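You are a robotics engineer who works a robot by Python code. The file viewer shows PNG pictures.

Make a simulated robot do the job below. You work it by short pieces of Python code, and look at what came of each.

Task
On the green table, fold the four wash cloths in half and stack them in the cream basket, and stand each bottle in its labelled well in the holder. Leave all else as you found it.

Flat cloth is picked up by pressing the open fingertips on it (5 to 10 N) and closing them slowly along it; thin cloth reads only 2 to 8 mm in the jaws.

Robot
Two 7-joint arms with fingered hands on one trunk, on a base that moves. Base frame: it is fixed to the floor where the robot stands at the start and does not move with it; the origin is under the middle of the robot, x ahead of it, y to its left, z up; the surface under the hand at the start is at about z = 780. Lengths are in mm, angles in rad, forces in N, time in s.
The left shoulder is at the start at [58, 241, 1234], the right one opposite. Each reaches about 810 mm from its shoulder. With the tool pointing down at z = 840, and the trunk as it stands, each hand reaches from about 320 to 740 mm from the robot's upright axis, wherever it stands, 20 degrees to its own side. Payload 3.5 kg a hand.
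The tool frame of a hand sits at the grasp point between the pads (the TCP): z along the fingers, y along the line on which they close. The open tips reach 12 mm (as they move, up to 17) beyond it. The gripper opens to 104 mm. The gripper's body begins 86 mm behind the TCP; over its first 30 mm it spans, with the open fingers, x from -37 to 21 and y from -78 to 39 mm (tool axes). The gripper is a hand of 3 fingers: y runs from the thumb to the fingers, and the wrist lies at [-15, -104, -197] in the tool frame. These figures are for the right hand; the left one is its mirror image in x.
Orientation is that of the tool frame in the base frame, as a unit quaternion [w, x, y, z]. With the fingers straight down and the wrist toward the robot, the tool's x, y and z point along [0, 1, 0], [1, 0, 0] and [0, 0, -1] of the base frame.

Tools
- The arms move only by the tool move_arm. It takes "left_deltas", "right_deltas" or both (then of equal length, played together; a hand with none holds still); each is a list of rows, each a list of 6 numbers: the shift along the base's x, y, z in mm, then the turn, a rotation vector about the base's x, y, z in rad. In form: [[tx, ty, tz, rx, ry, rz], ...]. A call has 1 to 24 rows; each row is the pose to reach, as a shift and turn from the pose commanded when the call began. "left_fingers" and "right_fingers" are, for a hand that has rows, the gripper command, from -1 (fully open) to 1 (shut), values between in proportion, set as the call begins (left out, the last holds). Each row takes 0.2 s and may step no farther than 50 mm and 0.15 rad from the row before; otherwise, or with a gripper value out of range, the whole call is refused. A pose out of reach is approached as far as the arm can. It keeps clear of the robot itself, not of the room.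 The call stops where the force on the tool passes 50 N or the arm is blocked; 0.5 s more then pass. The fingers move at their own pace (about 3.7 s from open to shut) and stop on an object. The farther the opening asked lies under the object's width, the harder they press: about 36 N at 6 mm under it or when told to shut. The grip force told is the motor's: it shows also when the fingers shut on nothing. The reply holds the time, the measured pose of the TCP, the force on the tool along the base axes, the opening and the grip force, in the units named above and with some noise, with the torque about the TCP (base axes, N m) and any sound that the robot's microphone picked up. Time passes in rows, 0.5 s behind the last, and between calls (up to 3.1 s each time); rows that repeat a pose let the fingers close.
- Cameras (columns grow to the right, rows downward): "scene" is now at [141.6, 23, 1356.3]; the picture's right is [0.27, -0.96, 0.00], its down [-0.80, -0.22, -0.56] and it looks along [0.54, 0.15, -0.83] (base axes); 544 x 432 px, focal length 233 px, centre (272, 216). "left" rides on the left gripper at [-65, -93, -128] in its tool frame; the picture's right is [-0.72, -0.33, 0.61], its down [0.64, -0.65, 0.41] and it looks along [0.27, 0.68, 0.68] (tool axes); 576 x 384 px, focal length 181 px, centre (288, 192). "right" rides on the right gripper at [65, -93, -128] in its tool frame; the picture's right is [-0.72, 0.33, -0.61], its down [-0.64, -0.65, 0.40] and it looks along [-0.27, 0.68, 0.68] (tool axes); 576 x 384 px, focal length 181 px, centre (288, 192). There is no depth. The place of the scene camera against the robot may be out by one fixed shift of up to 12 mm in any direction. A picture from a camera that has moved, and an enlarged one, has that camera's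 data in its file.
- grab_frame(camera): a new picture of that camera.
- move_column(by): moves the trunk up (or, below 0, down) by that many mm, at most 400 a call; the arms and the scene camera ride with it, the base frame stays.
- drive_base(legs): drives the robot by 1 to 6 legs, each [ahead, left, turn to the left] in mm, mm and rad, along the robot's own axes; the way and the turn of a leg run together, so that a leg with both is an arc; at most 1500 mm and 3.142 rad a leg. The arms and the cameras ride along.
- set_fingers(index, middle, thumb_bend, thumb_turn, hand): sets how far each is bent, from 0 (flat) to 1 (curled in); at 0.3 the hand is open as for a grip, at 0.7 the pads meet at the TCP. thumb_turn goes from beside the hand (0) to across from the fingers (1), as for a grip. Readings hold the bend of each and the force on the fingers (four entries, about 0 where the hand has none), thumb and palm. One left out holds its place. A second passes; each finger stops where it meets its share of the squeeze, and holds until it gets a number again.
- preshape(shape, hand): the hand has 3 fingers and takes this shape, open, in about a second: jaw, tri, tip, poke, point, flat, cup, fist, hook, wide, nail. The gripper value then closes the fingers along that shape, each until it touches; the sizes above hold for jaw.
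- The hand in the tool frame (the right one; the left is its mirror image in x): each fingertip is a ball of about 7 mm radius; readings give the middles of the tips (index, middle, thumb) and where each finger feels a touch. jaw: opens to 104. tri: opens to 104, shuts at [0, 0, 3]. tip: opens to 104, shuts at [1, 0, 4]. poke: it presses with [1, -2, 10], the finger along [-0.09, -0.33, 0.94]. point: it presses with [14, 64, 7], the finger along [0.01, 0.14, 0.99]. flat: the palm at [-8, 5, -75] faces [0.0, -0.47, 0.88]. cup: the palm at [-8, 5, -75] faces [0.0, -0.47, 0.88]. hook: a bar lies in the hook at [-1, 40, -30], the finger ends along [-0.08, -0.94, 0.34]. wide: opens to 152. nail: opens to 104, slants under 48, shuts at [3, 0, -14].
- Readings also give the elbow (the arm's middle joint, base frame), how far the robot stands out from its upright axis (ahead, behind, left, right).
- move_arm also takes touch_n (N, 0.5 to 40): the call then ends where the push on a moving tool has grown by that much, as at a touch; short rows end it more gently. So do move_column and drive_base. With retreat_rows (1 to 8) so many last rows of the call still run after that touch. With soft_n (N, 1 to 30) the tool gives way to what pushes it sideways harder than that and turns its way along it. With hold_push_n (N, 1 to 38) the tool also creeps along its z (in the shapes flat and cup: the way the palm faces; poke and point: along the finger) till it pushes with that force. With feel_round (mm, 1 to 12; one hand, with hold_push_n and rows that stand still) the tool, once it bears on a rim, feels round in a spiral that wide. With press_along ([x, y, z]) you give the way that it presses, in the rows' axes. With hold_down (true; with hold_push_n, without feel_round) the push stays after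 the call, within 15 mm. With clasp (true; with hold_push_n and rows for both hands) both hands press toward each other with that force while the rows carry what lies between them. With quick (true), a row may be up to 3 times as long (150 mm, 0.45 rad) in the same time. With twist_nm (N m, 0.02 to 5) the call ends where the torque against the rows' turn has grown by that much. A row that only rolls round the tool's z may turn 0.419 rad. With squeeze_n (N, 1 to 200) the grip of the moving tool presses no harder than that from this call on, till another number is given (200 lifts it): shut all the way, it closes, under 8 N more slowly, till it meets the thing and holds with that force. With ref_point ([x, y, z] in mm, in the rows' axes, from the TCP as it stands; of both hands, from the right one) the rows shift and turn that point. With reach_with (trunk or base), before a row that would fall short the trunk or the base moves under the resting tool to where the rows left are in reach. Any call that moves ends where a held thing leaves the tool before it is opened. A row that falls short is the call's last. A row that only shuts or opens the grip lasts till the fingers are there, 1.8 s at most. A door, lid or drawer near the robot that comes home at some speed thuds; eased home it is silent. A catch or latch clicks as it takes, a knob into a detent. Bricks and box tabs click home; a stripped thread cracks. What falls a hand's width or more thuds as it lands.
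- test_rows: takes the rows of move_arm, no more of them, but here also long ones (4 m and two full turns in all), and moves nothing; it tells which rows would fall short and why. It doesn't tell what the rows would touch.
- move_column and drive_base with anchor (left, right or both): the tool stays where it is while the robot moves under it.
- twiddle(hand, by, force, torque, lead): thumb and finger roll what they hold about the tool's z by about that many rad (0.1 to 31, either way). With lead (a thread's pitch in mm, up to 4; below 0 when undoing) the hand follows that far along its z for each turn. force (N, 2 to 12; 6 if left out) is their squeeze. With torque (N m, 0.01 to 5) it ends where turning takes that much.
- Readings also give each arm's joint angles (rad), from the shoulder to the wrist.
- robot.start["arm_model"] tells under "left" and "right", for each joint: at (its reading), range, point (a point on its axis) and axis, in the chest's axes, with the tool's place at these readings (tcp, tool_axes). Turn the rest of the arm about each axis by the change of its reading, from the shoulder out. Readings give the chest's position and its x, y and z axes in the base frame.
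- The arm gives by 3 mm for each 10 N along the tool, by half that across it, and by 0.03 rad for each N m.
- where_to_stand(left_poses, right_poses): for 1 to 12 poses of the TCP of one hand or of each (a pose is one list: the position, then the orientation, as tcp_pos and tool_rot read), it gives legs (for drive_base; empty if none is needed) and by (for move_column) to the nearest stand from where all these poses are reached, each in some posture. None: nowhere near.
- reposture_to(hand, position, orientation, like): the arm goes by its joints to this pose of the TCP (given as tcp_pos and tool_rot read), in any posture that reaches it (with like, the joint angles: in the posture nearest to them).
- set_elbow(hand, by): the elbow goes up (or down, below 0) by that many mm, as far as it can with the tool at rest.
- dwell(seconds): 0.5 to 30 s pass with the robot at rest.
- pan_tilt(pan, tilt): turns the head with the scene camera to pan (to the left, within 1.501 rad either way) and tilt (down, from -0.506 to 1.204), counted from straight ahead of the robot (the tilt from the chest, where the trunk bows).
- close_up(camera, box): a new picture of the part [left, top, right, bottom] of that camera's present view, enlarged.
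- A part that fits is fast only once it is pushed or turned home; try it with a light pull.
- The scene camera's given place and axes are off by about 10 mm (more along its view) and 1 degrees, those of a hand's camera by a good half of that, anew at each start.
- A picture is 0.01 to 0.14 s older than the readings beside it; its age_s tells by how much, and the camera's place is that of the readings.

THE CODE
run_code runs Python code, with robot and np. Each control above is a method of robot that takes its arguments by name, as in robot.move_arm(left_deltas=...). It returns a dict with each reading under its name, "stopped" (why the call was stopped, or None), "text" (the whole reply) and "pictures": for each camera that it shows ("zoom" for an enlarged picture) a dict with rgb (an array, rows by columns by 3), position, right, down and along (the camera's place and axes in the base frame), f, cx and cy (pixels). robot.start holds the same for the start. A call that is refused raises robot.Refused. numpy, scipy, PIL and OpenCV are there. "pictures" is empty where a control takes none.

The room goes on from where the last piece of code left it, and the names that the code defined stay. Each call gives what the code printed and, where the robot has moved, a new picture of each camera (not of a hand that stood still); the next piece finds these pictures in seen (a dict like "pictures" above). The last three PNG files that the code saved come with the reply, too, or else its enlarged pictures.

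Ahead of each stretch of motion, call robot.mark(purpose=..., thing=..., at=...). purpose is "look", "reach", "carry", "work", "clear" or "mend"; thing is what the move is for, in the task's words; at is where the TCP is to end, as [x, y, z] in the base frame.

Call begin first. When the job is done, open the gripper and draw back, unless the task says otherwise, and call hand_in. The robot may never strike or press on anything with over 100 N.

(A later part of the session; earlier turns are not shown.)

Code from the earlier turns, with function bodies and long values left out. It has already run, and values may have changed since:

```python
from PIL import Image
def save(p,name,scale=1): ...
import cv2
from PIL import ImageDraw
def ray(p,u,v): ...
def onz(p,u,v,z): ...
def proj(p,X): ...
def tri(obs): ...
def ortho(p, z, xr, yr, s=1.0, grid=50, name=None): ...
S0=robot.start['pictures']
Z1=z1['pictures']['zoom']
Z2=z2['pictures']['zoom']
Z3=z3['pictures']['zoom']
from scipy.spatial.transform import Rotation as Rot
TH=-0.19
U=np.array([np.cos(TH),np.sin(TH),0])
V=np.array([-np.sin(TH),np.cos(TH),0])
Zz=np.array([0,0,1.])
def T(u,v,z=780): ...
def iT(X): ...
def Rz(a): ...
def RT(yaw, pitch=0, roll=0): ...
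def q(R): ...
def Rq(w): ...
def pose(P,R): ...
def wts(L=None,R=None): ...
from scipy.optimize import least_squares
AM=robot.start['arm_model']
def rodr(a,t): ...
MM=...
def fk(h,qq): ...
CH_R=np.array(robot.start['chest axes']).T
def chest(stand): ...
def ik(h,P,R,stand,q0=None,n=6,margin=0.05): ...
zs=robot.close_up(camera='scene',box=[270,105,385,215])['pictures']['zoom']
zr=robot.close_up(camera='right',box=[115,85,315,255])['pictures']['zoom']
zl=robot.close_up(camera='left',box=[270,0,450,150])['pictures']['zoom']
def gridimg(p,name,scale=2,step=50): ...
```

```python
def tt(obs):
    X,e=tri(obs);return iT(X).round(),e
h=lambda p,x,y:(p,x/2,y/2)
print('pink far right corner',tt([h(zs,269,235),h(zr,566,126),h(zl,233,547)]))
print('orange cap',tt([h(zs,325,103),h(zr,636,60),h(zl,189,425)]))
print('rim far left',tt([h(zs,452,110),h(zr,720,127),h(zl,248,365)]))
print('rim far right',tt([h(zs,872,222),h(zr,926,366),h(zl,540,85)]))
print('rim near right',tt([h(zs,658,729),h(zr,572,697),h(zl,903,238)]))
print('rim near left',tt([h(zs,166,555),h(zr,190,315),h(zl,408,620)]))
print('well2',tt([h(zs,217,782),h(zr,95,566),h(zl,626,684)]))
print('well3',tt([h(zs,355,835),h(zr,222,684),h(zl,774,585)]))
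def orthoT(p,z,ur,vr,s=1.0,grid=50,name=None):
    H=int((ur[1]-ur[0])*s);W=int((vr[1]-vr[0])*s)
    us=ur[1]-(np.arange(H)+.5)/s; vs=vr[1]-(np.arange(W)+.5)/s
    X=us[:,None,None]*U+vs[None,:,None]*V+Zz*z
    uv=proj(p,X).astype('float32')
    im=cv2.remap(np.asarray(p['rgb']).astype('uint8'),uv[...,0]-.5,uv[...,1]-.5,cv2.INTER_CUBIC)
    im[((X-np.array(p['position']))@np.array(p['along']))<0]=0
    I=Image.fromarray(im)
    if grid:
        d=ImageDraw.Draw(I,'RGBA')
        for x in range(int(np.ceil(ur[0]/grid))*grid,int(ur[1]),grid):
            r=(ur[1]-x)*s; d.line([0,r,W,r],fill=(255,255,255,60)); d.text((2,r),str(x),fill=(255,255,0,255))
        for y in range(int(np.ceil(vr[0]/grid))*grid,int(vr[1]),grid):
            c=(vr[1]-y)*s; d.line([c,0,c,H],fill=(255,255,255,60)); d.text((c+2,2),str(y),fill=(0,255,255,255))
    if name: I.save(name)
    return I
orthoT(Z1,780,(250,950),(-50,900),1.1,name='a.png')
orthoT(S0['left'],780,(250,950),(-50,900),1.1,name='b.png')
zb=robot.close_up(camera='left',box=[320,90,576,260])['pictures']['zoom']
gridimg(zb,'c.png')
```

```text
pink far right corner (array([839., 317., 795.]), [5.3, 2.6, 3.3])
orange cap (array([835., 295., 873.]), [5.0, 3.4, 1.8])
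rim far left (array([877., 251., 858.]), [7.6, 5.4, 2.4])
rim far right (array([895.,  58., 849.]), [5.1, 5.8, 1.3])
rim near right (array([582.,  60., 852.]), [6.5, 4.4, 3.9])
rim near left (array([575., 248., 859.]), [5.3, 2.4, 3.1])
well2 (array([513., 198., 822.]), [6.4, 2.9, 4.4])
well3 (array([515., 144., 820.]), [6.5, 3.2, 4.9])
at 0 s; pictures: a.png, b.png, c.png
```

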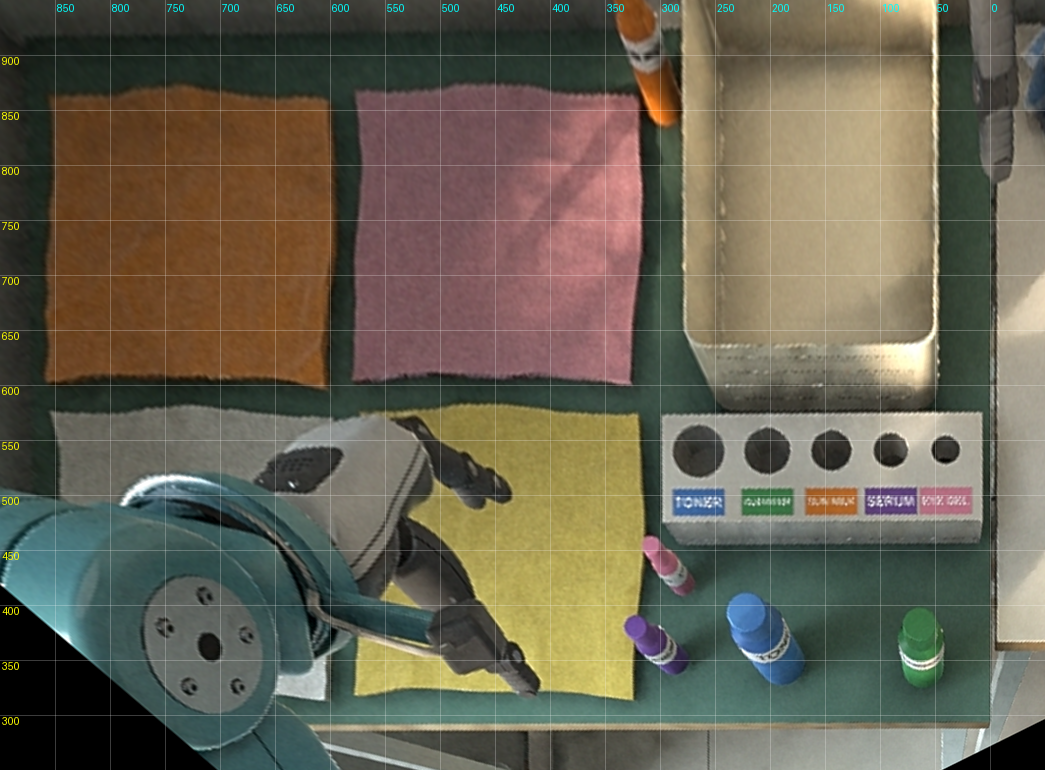

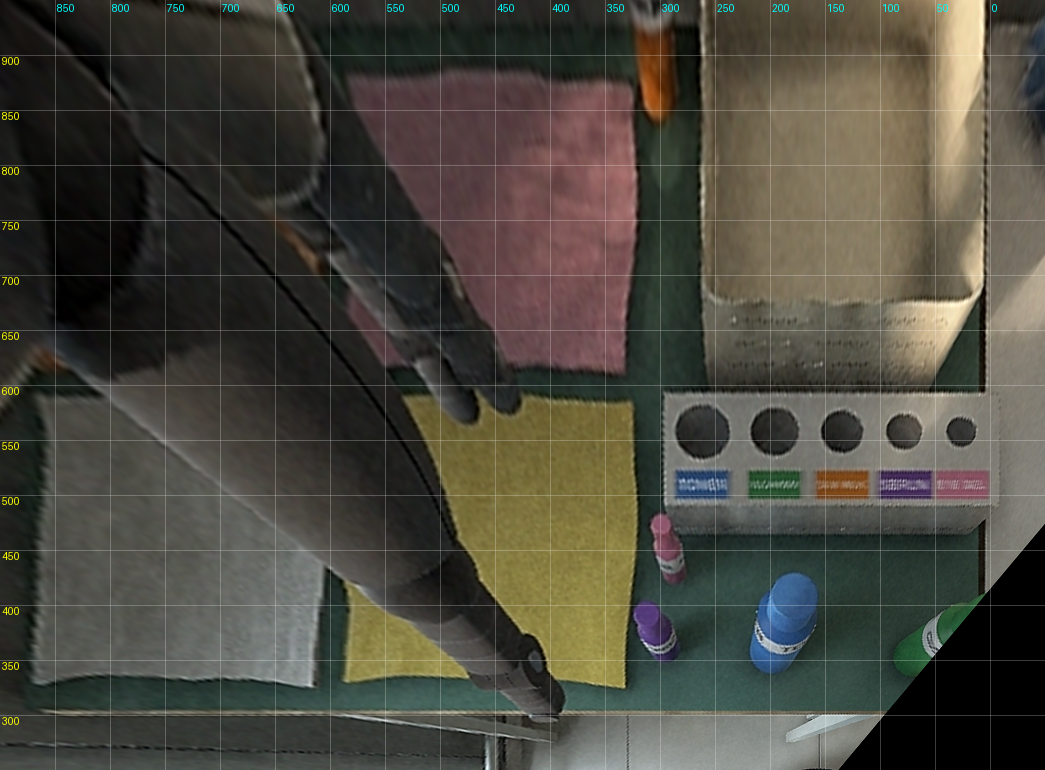

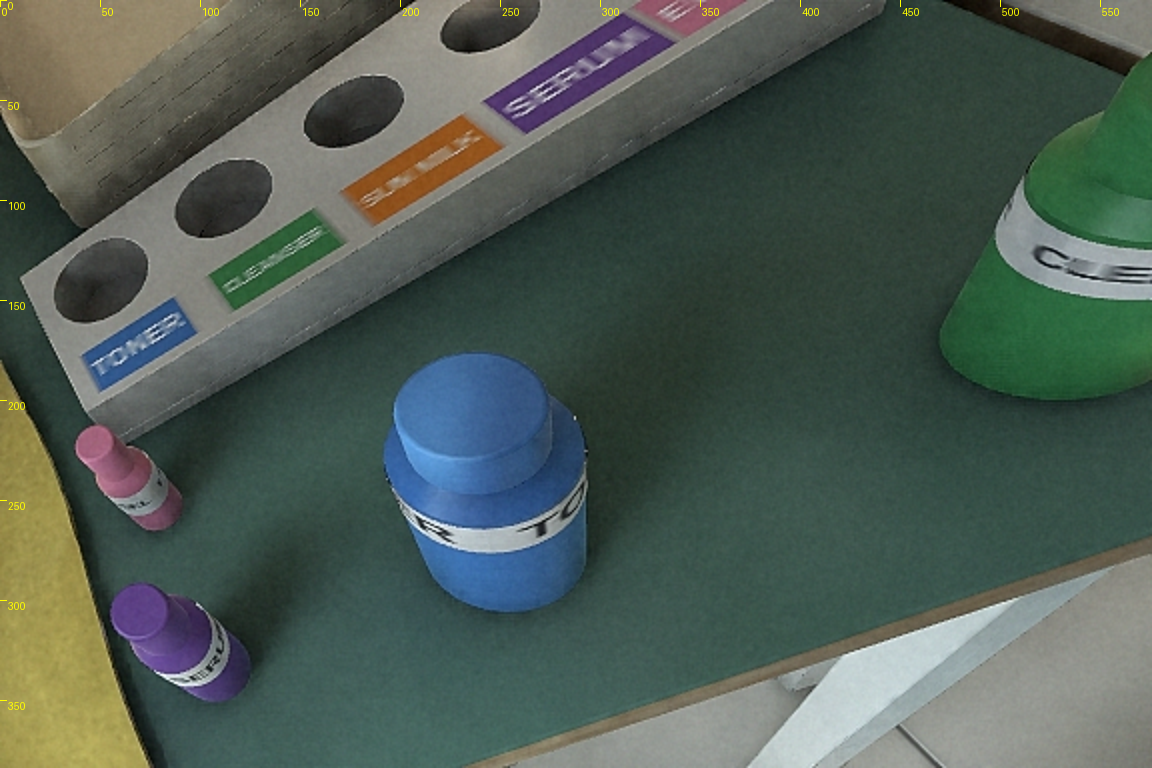

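```python
ST=dict(robot.start)
def upd(r):
    global ST
    for k,v in r.items():
        if k not in('pictures','text'): ST[k]=v
    return r
def cur(h): return np.array(ST[h+'_tcp_pos'],float),Rq(ST[h+'_tool_rot'])
def curchest(): return np.array(ST['chest position'],float),np.array(ST['chest axes']).T
def delta(h,P,R,frm=None):
    p,r=frm if frm is not None else cur(h)
    return [float(a) for a in np.r_[np.array(P)-p,Rot.from_matrix(R@r.T).as_rotvec()]]
def virt(stand,P,R):
    cp,cR=chest(stand);p0,R0_=curchest();M=R0_@cR.T
    return p0+M@(np.array(P)-cp),M@R
def vtest(stand,Ls,Rs):
    kw={}
    if Ls: kw['left_deltas']=[delta('left',*virt(stand,*a)) for a in Ls]
    if Rs: kw['right_deltas']=[delta('right',*virt(stand,*a)) for a in Rs]
    return robot.test_rows(**kw)
RL=RT(-np.pi/2);RR=RT(np.pi/2)
def pair(u,v,z,d=75): return (T(u+d,v,z),RL),(T(u-d,v,z),RR)
def vt(stand,seq):
    ps=[pair(*s) for s in seq]
    r=vtest(stand,[p[0] for p in ps],[p[1] for p in ps]);return r
r=vt((50,400,-0.2,-50),[(448,452,900),(448,452,795),(448,452,1000)]);print(r['text'],r.keys())
r=vt((200,330,-0.45,-100),[(600,400,950),(735,300,1000),(735,190,950),(735,190,810)]);print(r['text'])
r=vt((200,330,-0.45,-100),[(600,400,950),(448,452,900),(448,452,795)]);print(r['text'])
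```

```text
every row is in reach
left fingertips at the last pose, as now bent (base frame): [[458.0, 87.0, 1047.0], [475.0, 89.0, 1046.0], [441.0, 203.0, 1048.0]]
right fingertips at the last pose, as now bent (base frame): [[288.0, 171.0, 1047.0], [305.0, 175.0, 1046.0], [317.0, 57.0, 1048.0]] dict_keys(['stopped', 'text', 'every row is in reach', 'left fingertips at the last pose, as now bent (base frame)', 'right fingertips at the last pose, as now bent (base frame)', 'pictures'])
every row is in reach
left fingertips at the last pose, as now bent (base frame): [[630.0, 84.0, 907.0], [645.0, 91.0, 906.0], [584.0, 192.0, 908.0]]
right fingertips at the last pose, as now bent (base frame): [[444.0, 124.0, 907.0], [459.0, 132.0, 906.0], [500.0, 21.0, 908.0]]
left hand would fall short: row 2, 3 (row 2: joint 4 at its end (1 is at the shoulder); short by 58.0 mm and 0.0 rad; the last pose is in reach with the trunk moved by 50.0 mm; with reach_with the robot looks for a place from which the rows are in reach)
right hand would fall short: row 2, 3 (row 2: the arm would meet the robot's body; short by 104.0 mm and 0.0 rad; the last pose is in reach with the trunk moved by 150.0 mm; with reach_with the robot looks for a place from which the rows are in reach)
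left fingertips at the last pose, as now bent (base frame): [[257.0, 195.0, 892.0], [273.0, 202.0, 891.0], [212.0, 303.0, 893.0]]
right fingertips at the last pose, as now bent (base frame): [[72.0, 235.0, 892.0], [87.0, 243.0, 891.0], [128.0, 132.0, 893.0]]
at 0 s; pictures: scene
```

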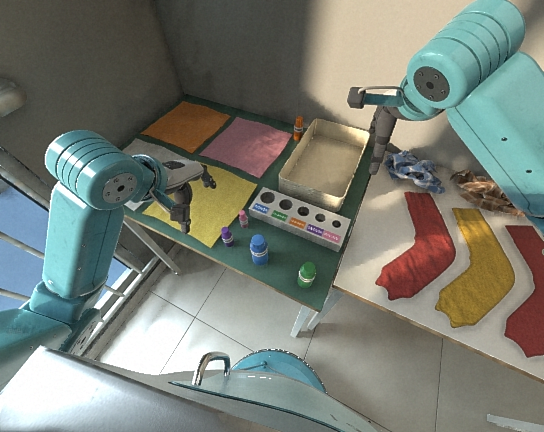

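```python
Rp=np.array([[0,-1,0],[0,0,1],[-1,0,0.]])  # x=-Z, y=-X, z=+Y
Rp=np.stack([np.cross([-1,0,0],[0,1,0]),[-1,0,0],[0,1,0]],1).astype(float)
for z in [700,750,800,850,900,950,1000,1050,1100]:
    rows=[delta('right',[400,-100,max(z,900)],Rp),delta('right',[300,0,z],Rp),delta('right',[-50,0,z],Rp)]
    r=robot.test_rows(right_deltas=rows)
    print(z,r['text'][:600].replace('\n',' | '))
```

```text
700 right hand would fall short: row 1, 2, 3 (row 1: joint 5, 6 at its end (1 is at the shoulder); short by 73.0 mm and 1.047 rad; no clear posture reaches the last pose from here; it does with the base 100.0 mm ahead and 0.0 to the left and the trunk moved by -150.0; with reach_with the robot looks for a place from which the rows are in reach) | right fingertips at the last pose, as now bent (base frame): [[-108.0, 3.0, 694.0], [-109.0, 4.0, 711.0], [9.0, 2.0, 700.0]]
750 right hand would fall short: row 1, 3 (row 1: joint 5, 6 at its end (1 is at the shoulder); short by 73.0 mm and 1.047 rad; no clear posture reaches the last pose from here; it does with the base 100.0 mm ahead and 0.0 to the left and the trunk moved by -150.0; with reach_with the robot looks for a place from which the rows are in reach) | right fingertips at the last pose, as now bent (base frame): [[-108.0, 3.0, 744.0], [-109.0, 4.0, 761.0], [9.0, 2.0, 750.0]]
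800 right hand would fall short: row 1, 3 (row 1: joint 5, 6 at its end (1 is at the shoulder); short by 73.0 mm and 1.047 rad; no clear posture reaches the last pose from here; it does with the base 100.0 mm ahead and 0.0 to the left; with reach_with the robot looks for a place from which the rows are in reach) | right fingertips at the last pose, as now bent (base frame): [[-108.0, 3.0, 794.0], [-109.0, 4.0, 811.0], [9.0, 2.0, 800.0]]
850 right hand would fall short: row 1, 3 (row 1: joint 5, 6 at its end (1 is at the shoulder); short by 73.0 mm and 1.047 rad; no clear posture reaches the last pose from here; it does with the base 100.0 mm ahead and 0.0 to the left; with reach_with the robot looks for a place from which the rows are in reach) | right fingertips at the last pose, as now bent (base frame): [[-108.0, 3.0, 844.0], [-109.0, 4.0, 861.0], [9.0, 2.0, 850.0]]
900 right hand would fall short: row 1, 3 (row 1: joint 5, 6 at its end (1 is at the shoulder); short by 73.0 mm and 1.047 rad; no clear posture reaches the last pose from here; it does with the base 100.0 mm ahead and 0.0 to the left; with reach_with the robot looks for a place from which the rows are in reach) | right fingertips at the last pose, as now bent (base frame): [[-108.0, 3.0, 894.0], [-109.0, 4.0, 911.0], [9.0, 2.0, 900.0]]
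950 right hand would fall short: row 3 (row 3: the arm would meet the robot's body; short by 260.0 mm and 0.0 rad; no clear posture reaches the last pose from here; it does with the base 100.0 mm ahead and 0.0 to the left and the trunk moved by 150.0; with reach_with the robot looks for a place from which the rows are in reach) | right fingertips at the last pose, as now bent (base frame): [[-108.0, 3.0, 944.0], [-109.0, 4.0, 961.0], [9.0, 2.0, 950.0]]
1000 right hand would fall short: row 3 (row 3: the arm would meet the robot's body; short by 293.0 mm and 0.0 rad; no clear posture reaches the last pose from here; it does with the base 100.0 mm ahead and 0.0 to the left and the trunk moved by 150.0; with reach_with the robot looks for a place from which the rows are in reach) | right fingertips at the last pose, as now bent (base frame): [[-108.0, 3.0, 994.0], [-109.0, 4.0, 1011.0], [9.0, 2.0, 1000.0]]
1050 right hand would fall short: row 3 (row 3: the arm would meet the robot's body; short by 311.0 mm and 0.0 rad; no clear posture reaches the last pose from here; it does with the base 100.0 mm ahead and 0.0 to the left and the trunk moved by 150.0; with reach_with the robot looks for a place from which the rows are in reach) | right fingertips at the last pose, as now bent (base frame): [[-108.0, 3.0, 1044.0], [-109.0, 4.0, 1061.0], [9.0, 2.0, 1050.0]]
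1100 right hand would fall short: row 2, 3 (row 2: joint 5, 7 at its end (1 is at the shoulder); short by 131.0 mm and 0.035 rad; no clear posture reaches the last pose from here; it does with the base 100.0 mm ahead and 0.0 to the left and the trunk moved by -300.0; with reach_with the robot looks for a place from which the rows are in reach) | right fingertips at the last pose, as now bent (base frame): [[-108.0, 3.0, 1094.0], [-109.0, 4.0, 1111.0], [9.0, 2.0, 1100.0]]
at 0 s; pictures: scene
```

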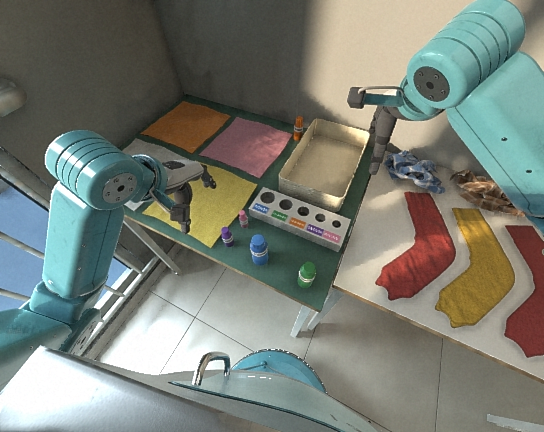

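```python
import re
for y in [0,-100]:
  for z in [720,760,800,840,880,920,960,1000,1040]:
    rows=[delta('right',[400,-100,950],Rp),delta('right',[300,y,950],Rp),delta('right',[280,y,z],Rp),delta('right',[-50,y,z],Rp)]
    r=robot.test_rows(right_deltas=rows)
    print(y,z,r['text'][:130].replace('\n',' | '))
```

```text
0 720 right hand would fall short: row 3, 4 (row 3: the arm is stretched; short by 19.0 mm and 0.0 rad; no clear posture reaches the las
0 760 right hand would fall short: row 4 (row 4: the arm would meet the robot's body; short by 218.0 mm and 0.0 rad; no clear posture re
0 800 right hand would fall short: row 4 (row 4: the arm would meet the robot's body; short by 175.0 mm and 0.0 rad; no clear posture re
0 840 right hand would fall short: row 4 (row 4: the arm would meet the robot's body; short by 175.0 mm and 0.0 rad; no clear posture re
0 880 right hand would fall short: row 4 (row 4: the arm would meet the robot's body; short by 172.0 mm and 0.0 rad; no clear posture re
0 920 right hand would fall short: row 4 (row 4: the arm would meet the robot's body; short by 227.0 mm and 0.0 rad; no clear posture re
0 960 right hand would fall short: row 4 (row 4: the arm would meet the robot's body; short by 268.0 mm and 0.0 rad; no clear posture re
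0 1000 right hand would fall short: row 4 (row 4: the arm would meet the robot's body; short by 293.0 mm and 0.0 rad; no clear posture re
0 1040 right hand would fall short: row 4 (row 4: the arm would meet the robot's body; short by 308.0 mm and 0.0 rad; no clear posture re
-100 720 right hand would fall short: row 3, 4 (row 3: the arm is stretched; short by 21.0 mm and 0.0 rad; the last pose is in reach with t
-100 760 right hand would fall short: row 4 (row 4: the arm would meet the robot's body; short by 158.0 mm and 0.0 rad; the last pose is in
-100 800 every row is in reach | right fingertips at the last pose, as now bent (base frame): [[-108.0, -97.0, 794.0], [-109.0, -96.0, 811.0]
-100 840 every row is in reach | right fingertips at the last pose, as now bent (base frame): [[-108.0, -97.0, 834.0], [-109.0, -96.0, 851.0]
-100 880 every row is in reach | right fingertips at the last pose, as now bent (base frame): [[-108.0, -97.0, 874.0], [-109.0, -96.0, 891.0]
-100 920 right hand would fall short: row 4 (row 4: the arm would meet the robot's body; short by 162.0 mm and 0.0 rad; another posture of 
-100 960 right hand would fall short: row 4 (row 4: the arm would meet the robot's body; short by 230.0 mm and 0.0 rad; the last pose is in
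-100 1000 right hand would fall short: row 4 (row 4: the arm would meet the robot's body; short by 261.0 mm and 0.0 rad; the last pose is in
-100 1040 right hand would fall short: row 4 (row 4: the arm would meet the robot's body; short by 278.0 mm and 0.0 rad; the last pose is in
at 0 s; pictures: scene
```

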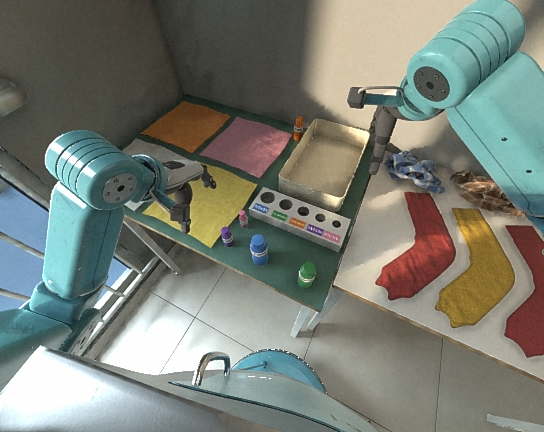

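```python
def shoulder(h,stand):
    cp,cR=chest(stand);return cp+cR@MM[h]['pt'][1]
def wrist(h,P,R): return P+R@np.array([15 if h=='left' else -15,-104.5,-197.2])
def ext(h,stand,P,R): return round(np.linalg.norm(wrist(h,P,R)-shoulder(h,stand)))
def RLr(a): return Rot.from_rotvec(-V*a).as_matrix()@RL
def RRr(a): return Rot.from_rotvec(-V*a).as_matrix()@RR
print(iT(RLr(0.2)[:,2]))
for by in [0,-60]:
  for hd in [-0.3,-0.4,-0.5]:
    st=(210,295,hd,by)
    print(by,hd,[(ext('left',st,T(798,v,z),RLr(a)),ext('right',st,T(658,v,z),RRr(a))) for a in [0,0.2] for v,z in [(115,805),(195,805),(90,890)]],
       'pink',ext('left',st,T(803,452,790),RL),ext('right',st,T(663,452,790),RR))
for st in [(70,310,-0.3,-60),(40,310,-0.4,-60),(70,350,-0.2,-60)]:
    a=ik('left',T(518,452,795),RL,st);b=ik('right',T(378,452,795),RR,st)
    print(st,a[1],a[2][3],b[1],b[2][3])
    print(vt(st,[(448,452,900,70),(448,452,795,70),(448,452,1000,70)])['text'][:200])
```

```text
[ 0.2  -0.   -0.98]
0 -0.3 [(603, 533), (569, 534), (589, 505), (573, 499), (537, 499), (558, 468)] pink 543 620
0 -0.4 [(581, 556), (547, 556), (565, 528), (550, 521), (515, 520), (534, 491)] pink 527 638
0 -0.5 [(558, 578), (526, 577), (541, 552), (528, 543), (494, 542), (510, 515)] pink 512 655
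-60 -0.3 [(583, 510), (548, 510), (577, 491), (551, 474), (514, 474), (545, 452)] pink 519 599
-60 -0.4 [(559, 533), (525, 533), (552, 515), (528, 497), (491, 497), (520, 477)] pink 501 617
-60 -0.5 [(536, 557), (502, 556), (528, 539), (505, 520), (469, 519), (496, 501)] pink 486 635
(70, 310, -0.3, -60) [ 0.16  0.68 -0.08  1.9   1.25 -1.46 -0.95] [292.73 690.26 940.6 ] [ 1.13 -0.22 -1.67  1.42  1.19 -0.89 -0.25] [ 315.16   80.22 1020.86]
every row is in reach
left fingertips at the last pose, as now bent (base frame): [[397.0, 211.0, 1057.0], [414.0, 215.0, 1056.0], [368.0, 324.0, 1058.0]]
right fingertips at the last pose, as now ben
(40, 310, -0.4, -60) [ 0.18  1.11 -0.35  1.86  1.56 -1.03 -0.92] [ 325.64  739.54 1034.56] [ 1.05 -0.35 -1.57  1.19  1.25 -0.96 -0.52] [ 254.45  100.17 1013.56]
every row is in reach
left fingertips at the last pose, as now bent (base frame): [[402.0, 261.0, 1057.0], [418.0, 267.0, 1056.0], [362.0, 371.0, 1058.0]]
right fingertips at the last pose, as now ben
(70, 350, -0.2, -60) [ 0.43  0.64 -0.43  1.82  1.22 -1.38 -0.85] [311.17 720.85 946.69] [ 0.69 -0.06 -1.18  1.64  0.83 -1.3  -0.46] [257.97 110.51 929.58]
every row is in reach
left fingertips at the last pose, as now bent (base frame): [[424.0, 131.0, 1057.0], [441.0, 133.0, 1056.0], [407.0, 247.0, 1058.0]]
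right fingertips at the last pose, as now ben
at 0 s; pictures: scene
```

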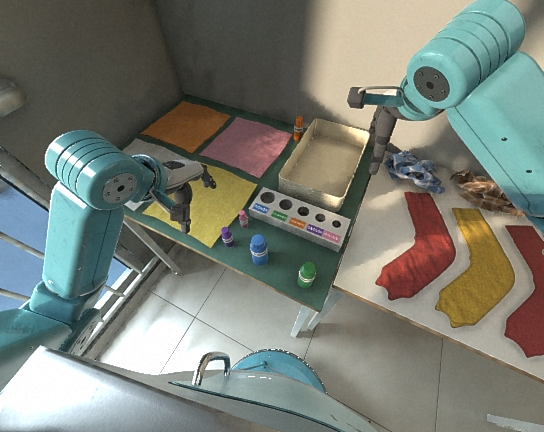

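```python
robot.mark(purpose='look',thing='room beside the green table',at=[388,252,968])
r=upd(robot.pan_tilt(pan=0.95,tilt=0.7))
print(r['text'][-400:])
S1=robot.grab_frame(camera='scene')['pictures']['scene']
gridimg(S1,'a.png')
```

```text
, [0.1, -59.3, 2.7]]
right_joint angles: [1.213, 0.271, -0.925, 1.716, 0.536, -1.773, 0.956]
right_elbow: [331.0, -299.0, 1117.0]
trunk travel left (down, up): [-330.0, 424.0]
robot x, y, heading: [-2.2, 2.5, -0.004]
stands out: [630.0, 240.0, 430.0, 370.0]
chest position: [37.6, -0.0, 1236.0]
chest axes: [[0.9945, 0.0, -0.1045], [0.0, 1.0, 0.0], [0.1045, 0.0, 0.9945]]
head pan, tilt: [0.949, 0.7]
at 1 s; pictures: scene, a.png
```

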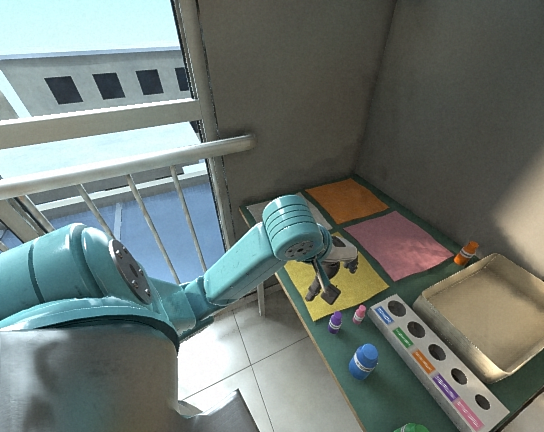

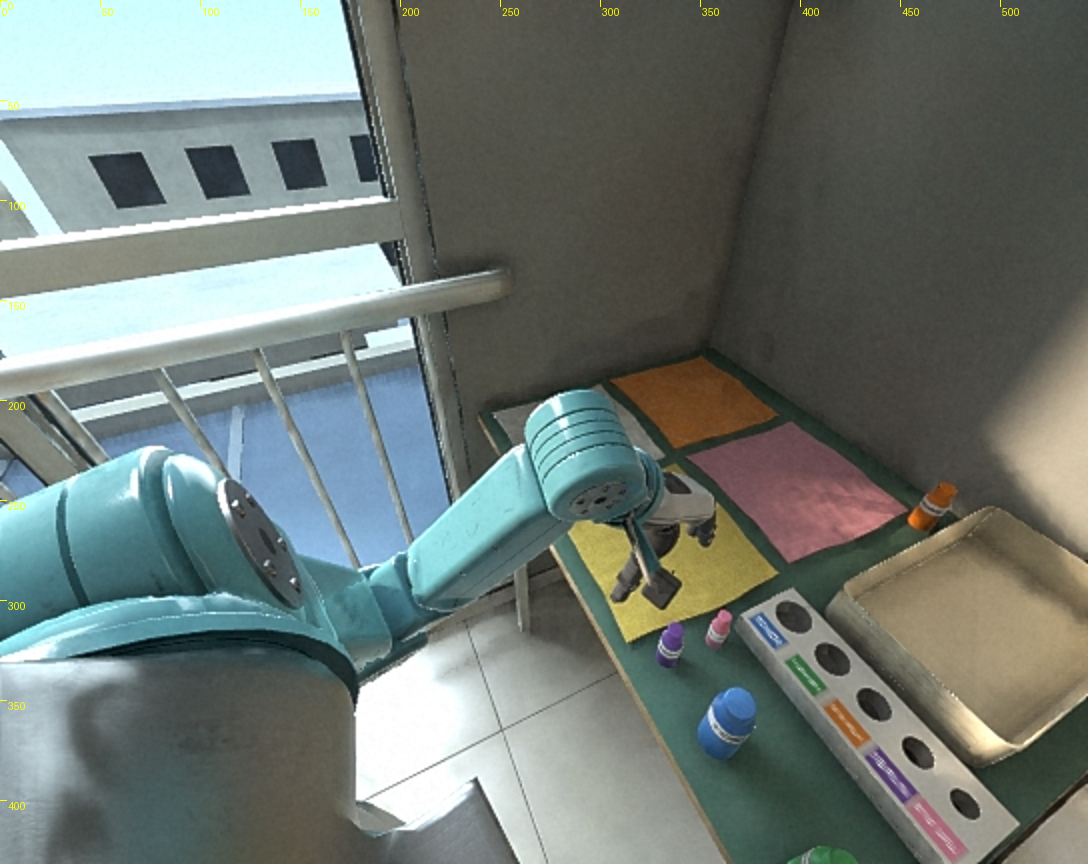

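```python
def standnow():
    cp,cR=curchest();hd=np.arctan2(-cR[0,1],cR[1,1])
    p=cp-Rz(hd)@np.array([38,0,0]);t=iT(p)
    return (float(t[0]),float(t[1]),float(hd-TH),float(cp[2]-1236))
def leg_to(u,v,hd):
    s=standnow();d=T(u,v,0)-T(s[0],s[1],0);d=Rz(-(s[2]+TH))@d;th=hd-s[2]
    k=np.sinc(th/2/np.pi);d=Rz(-th/2)@d/k
    return [float(d[0]),float(d[1]),float(th)]
def show(r=None,more=False):
    if r is not None: print('stopped:',r.get('stopped'),'| t',r.get('t'))
    for h in('left','right'):
        p,R=cur(h)
        print(h,'tcp',iT(p).round(1),'F',ST[h+'_ft_force'],'w',ST[h+'_grip_width'],'g',ST[h+'_gripper_force'],'elbow',iT(ST[h+'_elbow']).round(),'q',np.round(ST[h+'_joint angles'],2))
        if more: print('   tips',ST[h+'_fingertips'],'ff',ST[h+'_finger forces'],'tq',ST[h+'_wrist_torque'],'z',iT(R[:,2]).round(3),'y',iT(R[:,1]).round(3))
    print('stand',np.round(standnow(),3),ST['robot x, y, heading'],ST['stands out'])
print(standnow())
robot.mark(purpose='reach',thing='yellow wash cloth',at=T(518,452,795).tolist())
lg=leg_to(70,295,-0.3);print(lg)
r=upd(robot.drive_base(legs=[lg]));show(r)
r=upd(robot.move_column(by=-60));show(r)
r=upd(robot.pan_tilt(pan=0.45,tilt=0.95))
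S2={c:robot.grab_frame(camera=c)['pictures'][c] for c in('scene','left','right')}
```

```text
(-0.39280169404690674, -0.07554355799059996, 0.19, 0.0)
[54.610076463835384, 301.5062860831923, -0.49]
stopped: None | t 3.8
left tcp [517.5 420.3 968.2] F [0.0, -0.8, -0.3] w 103.7 g 0.1 elbow [292. 611. 964.] q [ 0.21  0.44 -0.07  2.5   0.35 -1.88  0.41]
right tcp [ 579.1   67.8 1048.6] F [-0.3, -0.2, 0.0] w 103.6 g 0.1 elbow [ 296.  -88. 1117.] q [ 1.21  0.27 -0.92  1.72  0.54 -1.77  0.96]
stand [ 70.85 298.28  -0.31   0.  ] [129.8, 277.9, -0.495] [630.0, 240.0, 430.0, 370.0]
stopped: None | t 5.1
left tcp [521.5 419.  895.9] F [0.1, -0.5, 0.1] w 103.7 g 0.1 elbow [301. 620. 906.] q [ 0.22  0.48 -0.09  2.51  0.37 -1.87  0.45]
right tcp [578.4  67.9 989.9] F [-0.6, 0.0, -0.3] w 103.6 g 0.1 elbow [ 305.  -46. 1007.] q [ 1.07  0.12 -0.68  1.79  0.28 -1.92  0.74]
stand [ 86.6  293.17  -0.31 -60.2 ] [130.0, 278.3, -0.495] [630.0, 240.0, 440.0, 320.0]
at 6 s; pictures: scene, right, left
```

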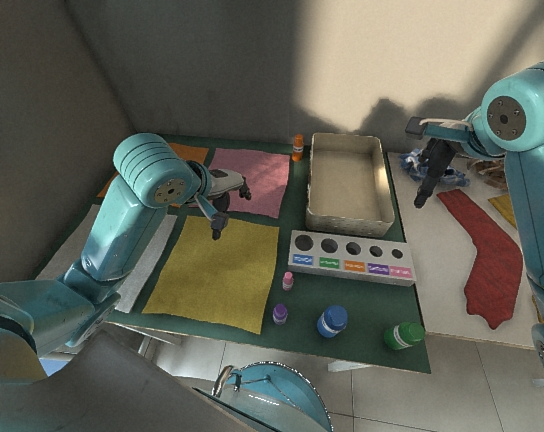

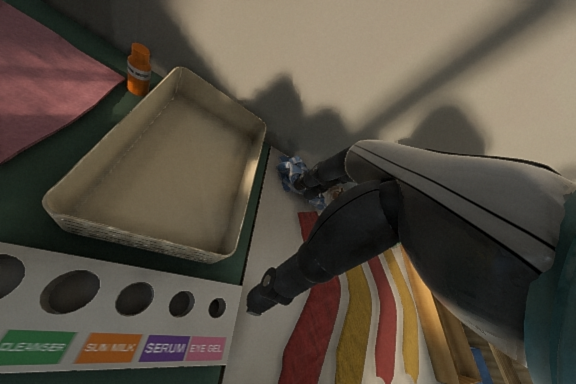

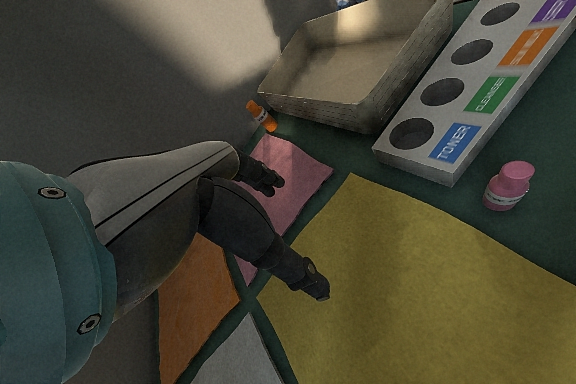

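```python
print(ST['chest position'],ST['chest axes'],ST['trunk travel left (down, up)'])
c2a=robot.close_up(camera='scene',box=[130,190,330,350])['pictures']['zoom']
c2b=robot.close_up(camera='scene',box=[262,215,442,360])['pictures']['zoom']
gridimg(c2a,'a.png');gridimg(c2b,'b.png');gridimg(S2['left'],'c.png')
```

```text
[174.6, 253.1, 1175.7] [[0.8683, -0.4718, -0.1529], [0.4774, 0.8787, 0.0], [0.1343, -0.073, 0.9882]] [-270.0, 484.0]
at 6 s; pictures: a.png, b.png, c.png
```

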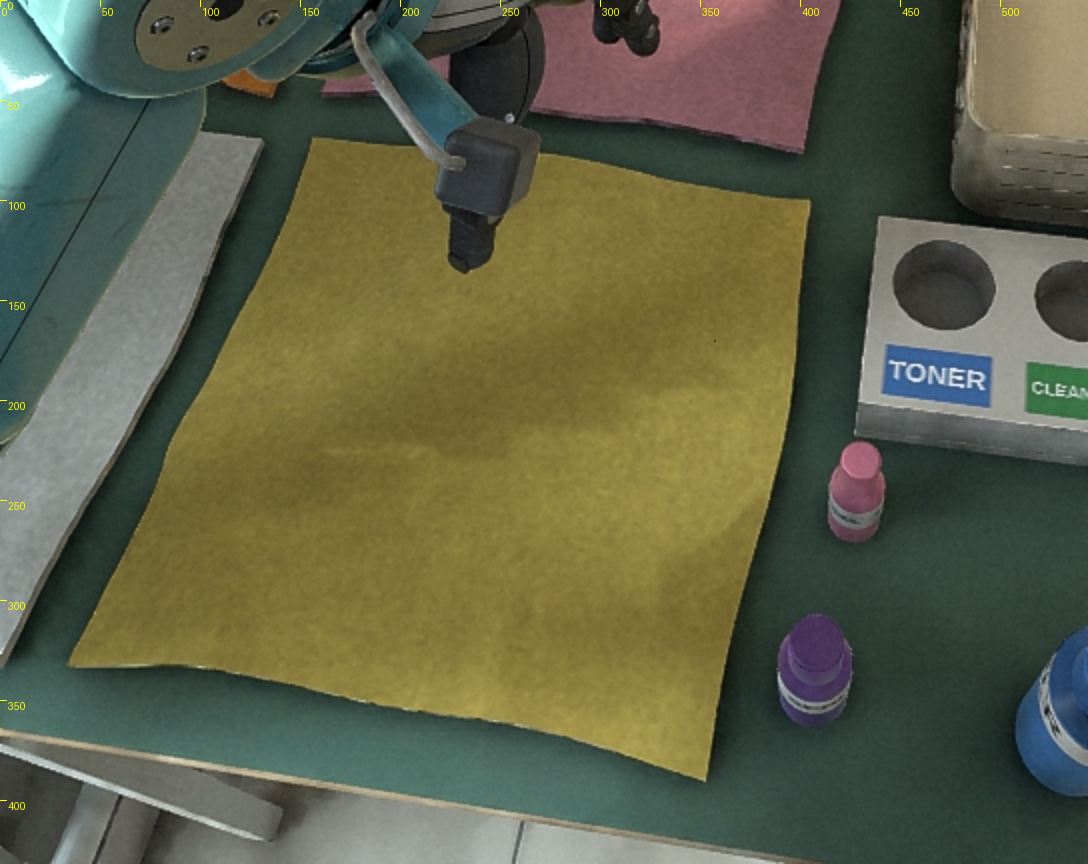

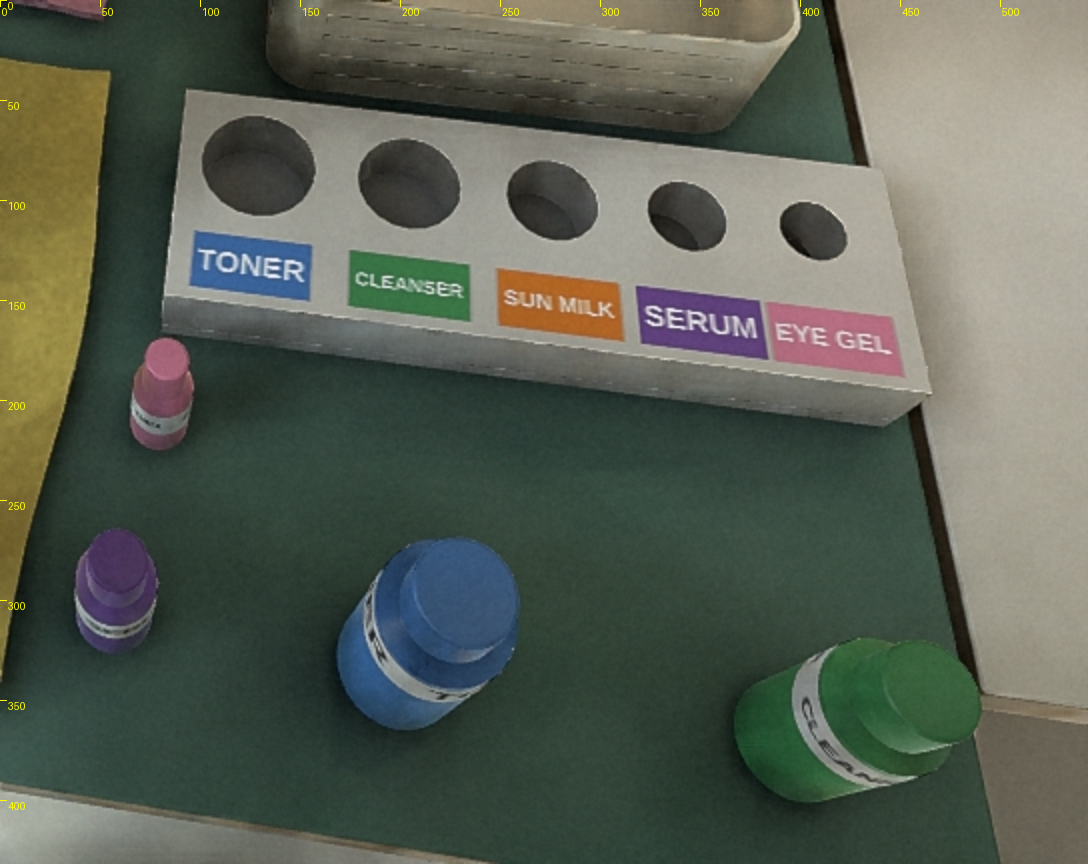

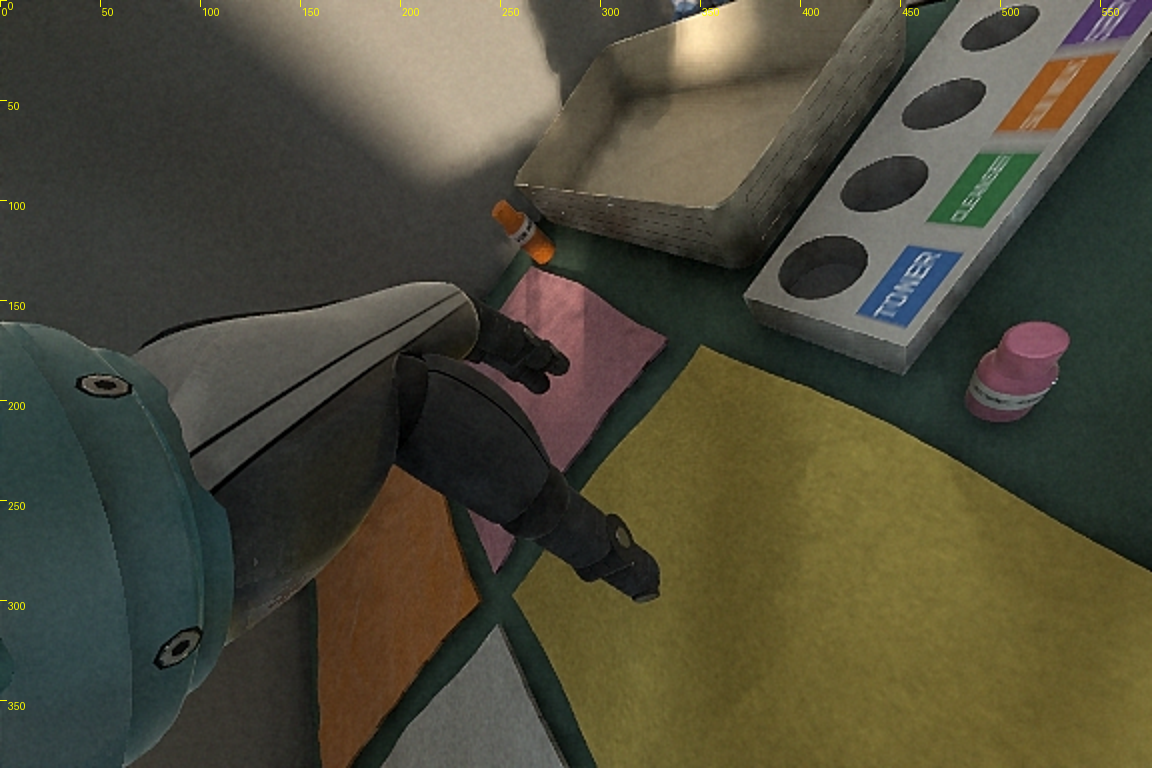

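```python
OBS=[]
def add(cam,p,sc,d,sig=0.6):
    g={k:(np.array(p[k],float) if k in('position','right','down','along') else p[k]) for k in('position','right','down','along','f','cx','cy')}
    for k,(x,y) in d.items(): OBS.append((cam,g,k,x/sc,y/sc,sig))
add('scene',Z2,1,dict(W1=(214.5,91),W2=(275,114.5),W3=(333.5,137),W4=(389.5,158.5),W5=(444,179.5),HFL=(199,57),HNL=(152,127),HFR=(491,165),HNR=(458,252),Y_FR=(181,47),Y_NR=(26,259),pink=(130,142),purple=(72,198),blue=(182,232),green=(353,322)),1.2)
add('right',Z3,1,dict(W1=(146.5,78),W2=(208,135),W3=(262,185),W4=(309.5,229),W5=(351,268),HFL=(168,31),HFR=(406,261),HNR=(312,367),Y_FR=(174,11)),1.2)
add('left',zb,2,dict(W1=(101,280),W2=(223,198),W3=(354,111),HFL=(21,278),HNL=(88,412),pink=(95,444),purple=(139,611),blue=(471,405)),1)
add('left',zl,2,dict(W2=(626,684),W3=(774,585),W4=(929,481),W5=(1091,373),P_FR=(233,547),orange=(189,425)),1)
add('scene',zs,2,dict(W1=(75,727),W2=(217,782),P_FR=(269,235),P_NR=(12,573),HFL=(40,645),orange=(325,103)),1.2)
add('right',zr,2,dict(P_FR=(566,124),P_NR=(87,232),W2=(95,566),W3=(222,684),orange=(636,60)),1)
add('scene',c2a,2,dict(Y_FL=(313,138),Y_FR=(810,200),Y_NR=(707,780),Y_NL=(68,665),P_NR=(804,149),Wh_FR=(263,139)),1)
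add('scene',c2b,2,dict(W1=(258.5,165),W2=(409,183),W3=(553,200),W4=(687,216),W5=(813,230),HFL=(186,89),HNL=(163,295),HFR=(882,168),HNR=(931,393),pink=(167,359),purple=(117,560),blue=(465,593),green=(928,692)),1)
add('left',S2['left'],2,dict(W1=(823,267),W2=(884,183),W3=(944,104),W4=(1000,27),HFL=(744,297),HNL=(906,346),Y_FR=(701,346),Y_FL=(513,595),P_NR=(667,339),P_FR=(533,266),Wh_FR=(498,625),pink=(1035,341),orange=(501,208)),0.7)
add('right',S2['right'],1,dict(W2=(70,292),W3=(135,299),W4=(181,304),W5=(217,308),P_FR=(125,78),orange=(140,47)),1)
CAL={c:np.zeros(6) for c in('scene','left','right')}
def cal(p,cam,c=None):
    c=CAL[cam] if c is None else c
    M=np.stack([p['right'],p['down'],p['along']],1).astype(float);M2=M@Rot.from_rotvec(c[:3]).as_matrix()
    g=dict(p);g['position']=np.array(p['position'])+M@c[3:6];g['right'],g['down'],g['along']=M2.T;return g
ZCL=[783,3]
def bundle():
    names=sorted({o[2] for o in OBS});cams=['scene','left','right']
    X0=[]
    for n in names:
        ob=[(o[1],o[3],o[4]) for o in OBS if o[2]==n]
        X0.append(tri(ob)[0] if len({tuple(o[0]['position']) for o in ob})>1 else onz(*ob[0],783))
    def res(x):
        C={c:x[6*i:6*i+6] for i,c in enumerate(cams)};X=dict(zip(names,x[20:].reshape(-1,3)));out=[]
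        for cam,g,n,a,b,s in OBS: out+=list((proj(cal(g,cam,C[cam]),X[n])-[a,b])/s)
        for c in cams:
            k=1 if c=='scene' else .6
            out+=list(C[c][:3]/(0.012*k))+list(C[c][3:]/(8*k))
        for n in names:
            if n[0]=='H' or(n[0]=='W' and n[1].isdigit()): out.append((X[n][2]-x[18])/0.3)
            if '_' in n: out.append((X[n][2]-x[19])/1.0)
        out.append((x[19]-ZCL[0])/ZCL[1])
        return np.array(out)
    s=least_squares(res,np.r_[np.zeros(18),815,783,np.ravel(X0)],loss='soft_l1',x_scale='jac')
    for i,c in enumerate(cams): CAL[c]=s.x[6*i:6*i+6];print(c,np.degrees(CAL[c][:3]),CAL[c][3:])
    rr=s.fun[:2*len(OBS)].reshape(-1,2);print('rms',np.sqrt((rr**2).mean()),'holder z',s.x[18],'cloth z',s.x[19],[(OBS[i][0],OBS[i][2],rr[i].round(1)) for i in np.where(np.abs(rr).max(1)>2.5)[0]])
    return dict(zip(names,s.x[20:].reshape(-1,3)))
PT=bundle()
for n,X in PT.items(): print(n,iT(X).round(1))
orthoT(cal(c2a,'scene'),783,(290,620),(270,630),2.5,name='a.png')
```

```text
scene [-0.03 -0.06  0.77] [-6.23 -8.82 13.13]
left [0.21 0.15 0.36] [-3.29  3.17 -0.25]
right [-0.06  0.12  0.99] [-1.57  0.83  7.56]
rms 0.44599581998246296 holder z 817.9594351038982 cloth z 788.8622805975596 []
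HFL [550.1 290.9 817.9]
HFR [548.5  22.1 817.9]
HNL [461.3 291.7 817.9]
HNR [459.5  23.3 817.9]
P_FR [851.  321.3 788.8]
P_NR [602.  331.2 789.2]
W1 [518.8 260.5 818.1]
W2 [518.6 202.7 818. ]
W3 [518.4 148.7 818. ]
W4 [518.1  99.  818. ]
W5 [517.9  53.1 817.9]
Wh_FR [574.  596.1 788.9]
Y_FL [578.5 571.5 788.8]
Y_FR [573.5 324.1 788.7]
Y_NL [328.5 579.5 788.9]
Y_NR [321.4 332.1 788.9]
blue [353.7 201.2 886.2]
green [347.7  74.8 873.9]
orange [846.  297.6 867.8]
pink [425.8 288.9 845.6]
purple [357.3 297.9 855.6]
at 6 s; pictures: a.png
```

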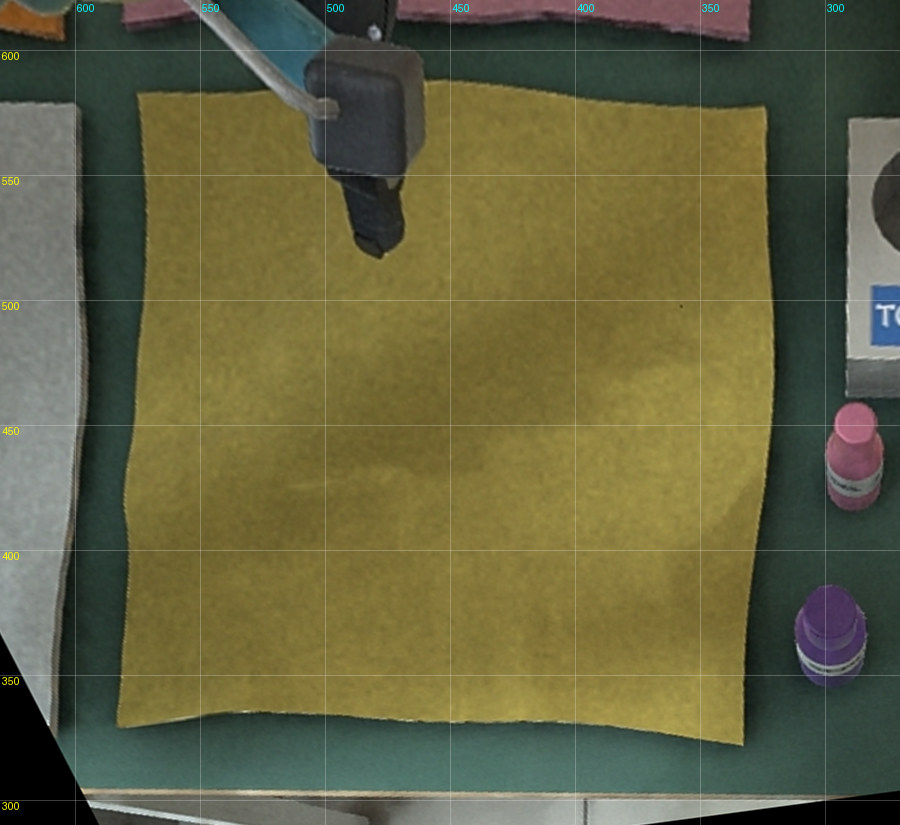

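```python
from scipy.interpolate import PchipInterpolator,CubicSpline
def plan(h,wps,n=None,step=45,astep=0.135,ease=True):
    # wps: list of (P,R); smooth path from the present pose
    p0,r0=cur(h);P=np.array([p0]+[w[0] for w in wps]);Rs=[r0]+[w[1] for w in wps]
    rv=np.array([Rot.from_matrix(R@r0.T).as_rotvec() for R in Rs])
    seg=np.maximum(np.maximum(np.linalg.norm(np.diff(P,axis=0),axis=1)/step,np.linalg.norm(np.diff(rv,axis=0),axis=1)/astep),1e-3)
    s=np.r_[0,np.cumsum(seg)];f=PchipInterpolator(s,np.c_[P-p0,rv],axis=0)
    def rows(n):
        t=np.arange(1,n+1)/n
        if ease: t=t-0.25*np.sin(2*np.pi*t)/(2*np.pi)
        return f(t*s[-1])
    def ok(a):
        a=np.r_[np.zeros((1,6)),a];R=Rot.from_rotvec(a[:,3:])
        return np.linalg.norm(np.diff(a[:,:3],axis=0),axis=1).max()<=min(49.5,step*1.1) and (R[1:]*R[:-1].inv()).magnitude().max()<=min(0.149,astep*1.1)
    if n is None:
        n=1
        while not ok(rows(n)): n+=1
    return rows(n)
def rowsfor(L=None,R=None,n=None,**k):
    W={h:w for h,w in(('left',L),('right',R)) if w}
    m=max([len(plan(h,w,**k)) for h,w in W.items()]+[n or 1])
    return {h+'_deltas':plan(h,w,n=m,**k).tolist() for h,w in W.items()}
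def gv(w): return float(np.clip(1-2*w/104,-1,1))
def go(L=None,R=None,lw=None,rw=None,n=None,step=45,astep=0.135,ease=True,test=True,hold=0,more=False,**kw):
    rows=rowsfor(L,R,n,step=step,astep=astep,ease=ease)
    for k in rows: rows[k]+= [rows[k][-1]]*hold
    m=len(list(rows.values())[0])
    assert m<=24,m
    if test:
        t=robot.test_rows(**rows)
        if 'fall short' in t['text']:
            print('NOT MOVED',t['text'][:700]);return None
    if lw is not None: kw['left_fingers']=gv(lw)
    if rw is not None: kw['right_fingers']=gv(rw)
    r=upd(robot.move_arm(**rows,**kw));print(m,'rows');show(r,more);return r
yw=-0.032
RLy=RT(-np.pi/2+yw);RRy=RT(np.pi/2+yw)
robot.mark(purpose='reach',thing='yellow wash cloth',at=T(522,449,825).tolist())
r=go(L=[(T(525,445,880),RT(-1.2)),(T(522,449.3,830),RLy)],
     R=[(T(470,250,965),RT(0.7)),(T(390,420,905),RT(1.4)),(T(382,453.7,830),RRy)],lw=70,rw=70,more=True)
```

```text
18 rows
stopped: None | t 10.6
left tcp [521.7 449.1 830.2] F [0.1, -0.2, 0.3] w 72.6 g 0.1 elbow [306. 689. 951.] q [ 0.17  0.74  0.02  2.02  1.33 -1.53 -0.91]
   tips [[-6.3, 42.0, 5.1], [11.4, 42.6, 3.4], [0.3, -43.4, 2.7]] ff [0.1, 0.1, 0.0, 0.0, 0.1, 0.0] tq [0.04, 0.02, -0.03] z [ 0. -0. -1.] y [-0.03 -1.    0.  ]
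right tcp [382.1 453.3 830. ] F [-0.4, -0.3, 0.2] w 70.6 g 0.0 elbow [ 332.   75. 1024.] q [ 1.17 -0.26 -1.61  1.49  1.1  -0.99 -0.12]
   tips [[5.8, 40.9, 4.4], [-11.1, 42.2, 4.3], [-0.3, -41.4, 2.8]] ff [0.1, 0.0, 0.0, 0.0, 0.0, 0.0] tq [0.01, -0.08, -0.02] z [ 0.  0. -1.] y [0.03 1.   0.  ]
stand [ 87.25 292.99  -0.31 -59.8 ] [130.0, 278.3, -0.495] [430.0, 240.0, 520.0, 300.0]
at 11 s; pictures: scene, right, left
```

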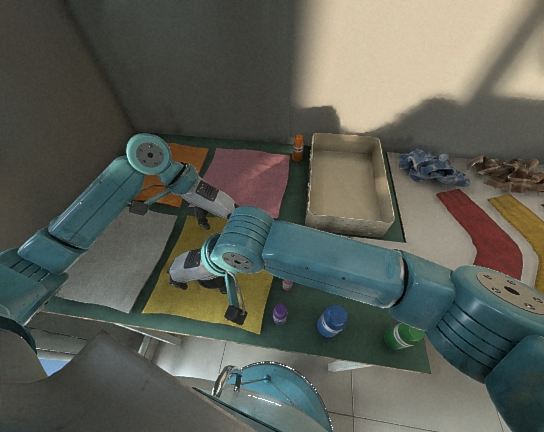

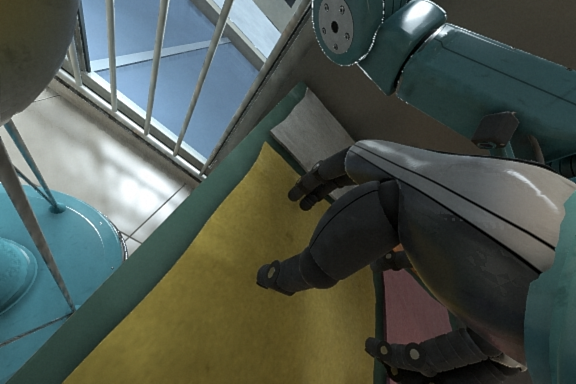

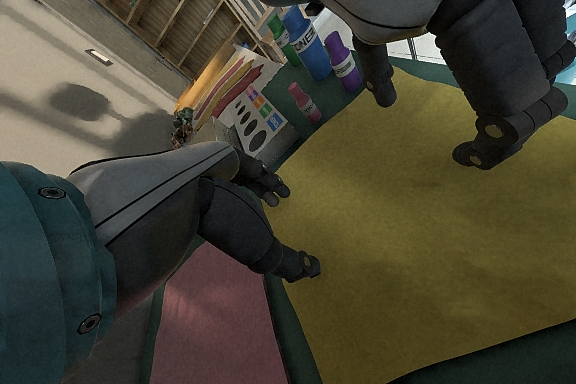

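```python
S3=dict(seen)
gridimg(S3['right'],'a.png')
orthoT(cal(S3['right'],'right'),787,(280,620),(270,630),2.0,name='b.png')
orthoT(cal(S3['left'],'left'),787,(280,620),(270,630),2.0,name='c.png')
```

```text
at 11 s; pictures: a.png, b.png, c.png
```

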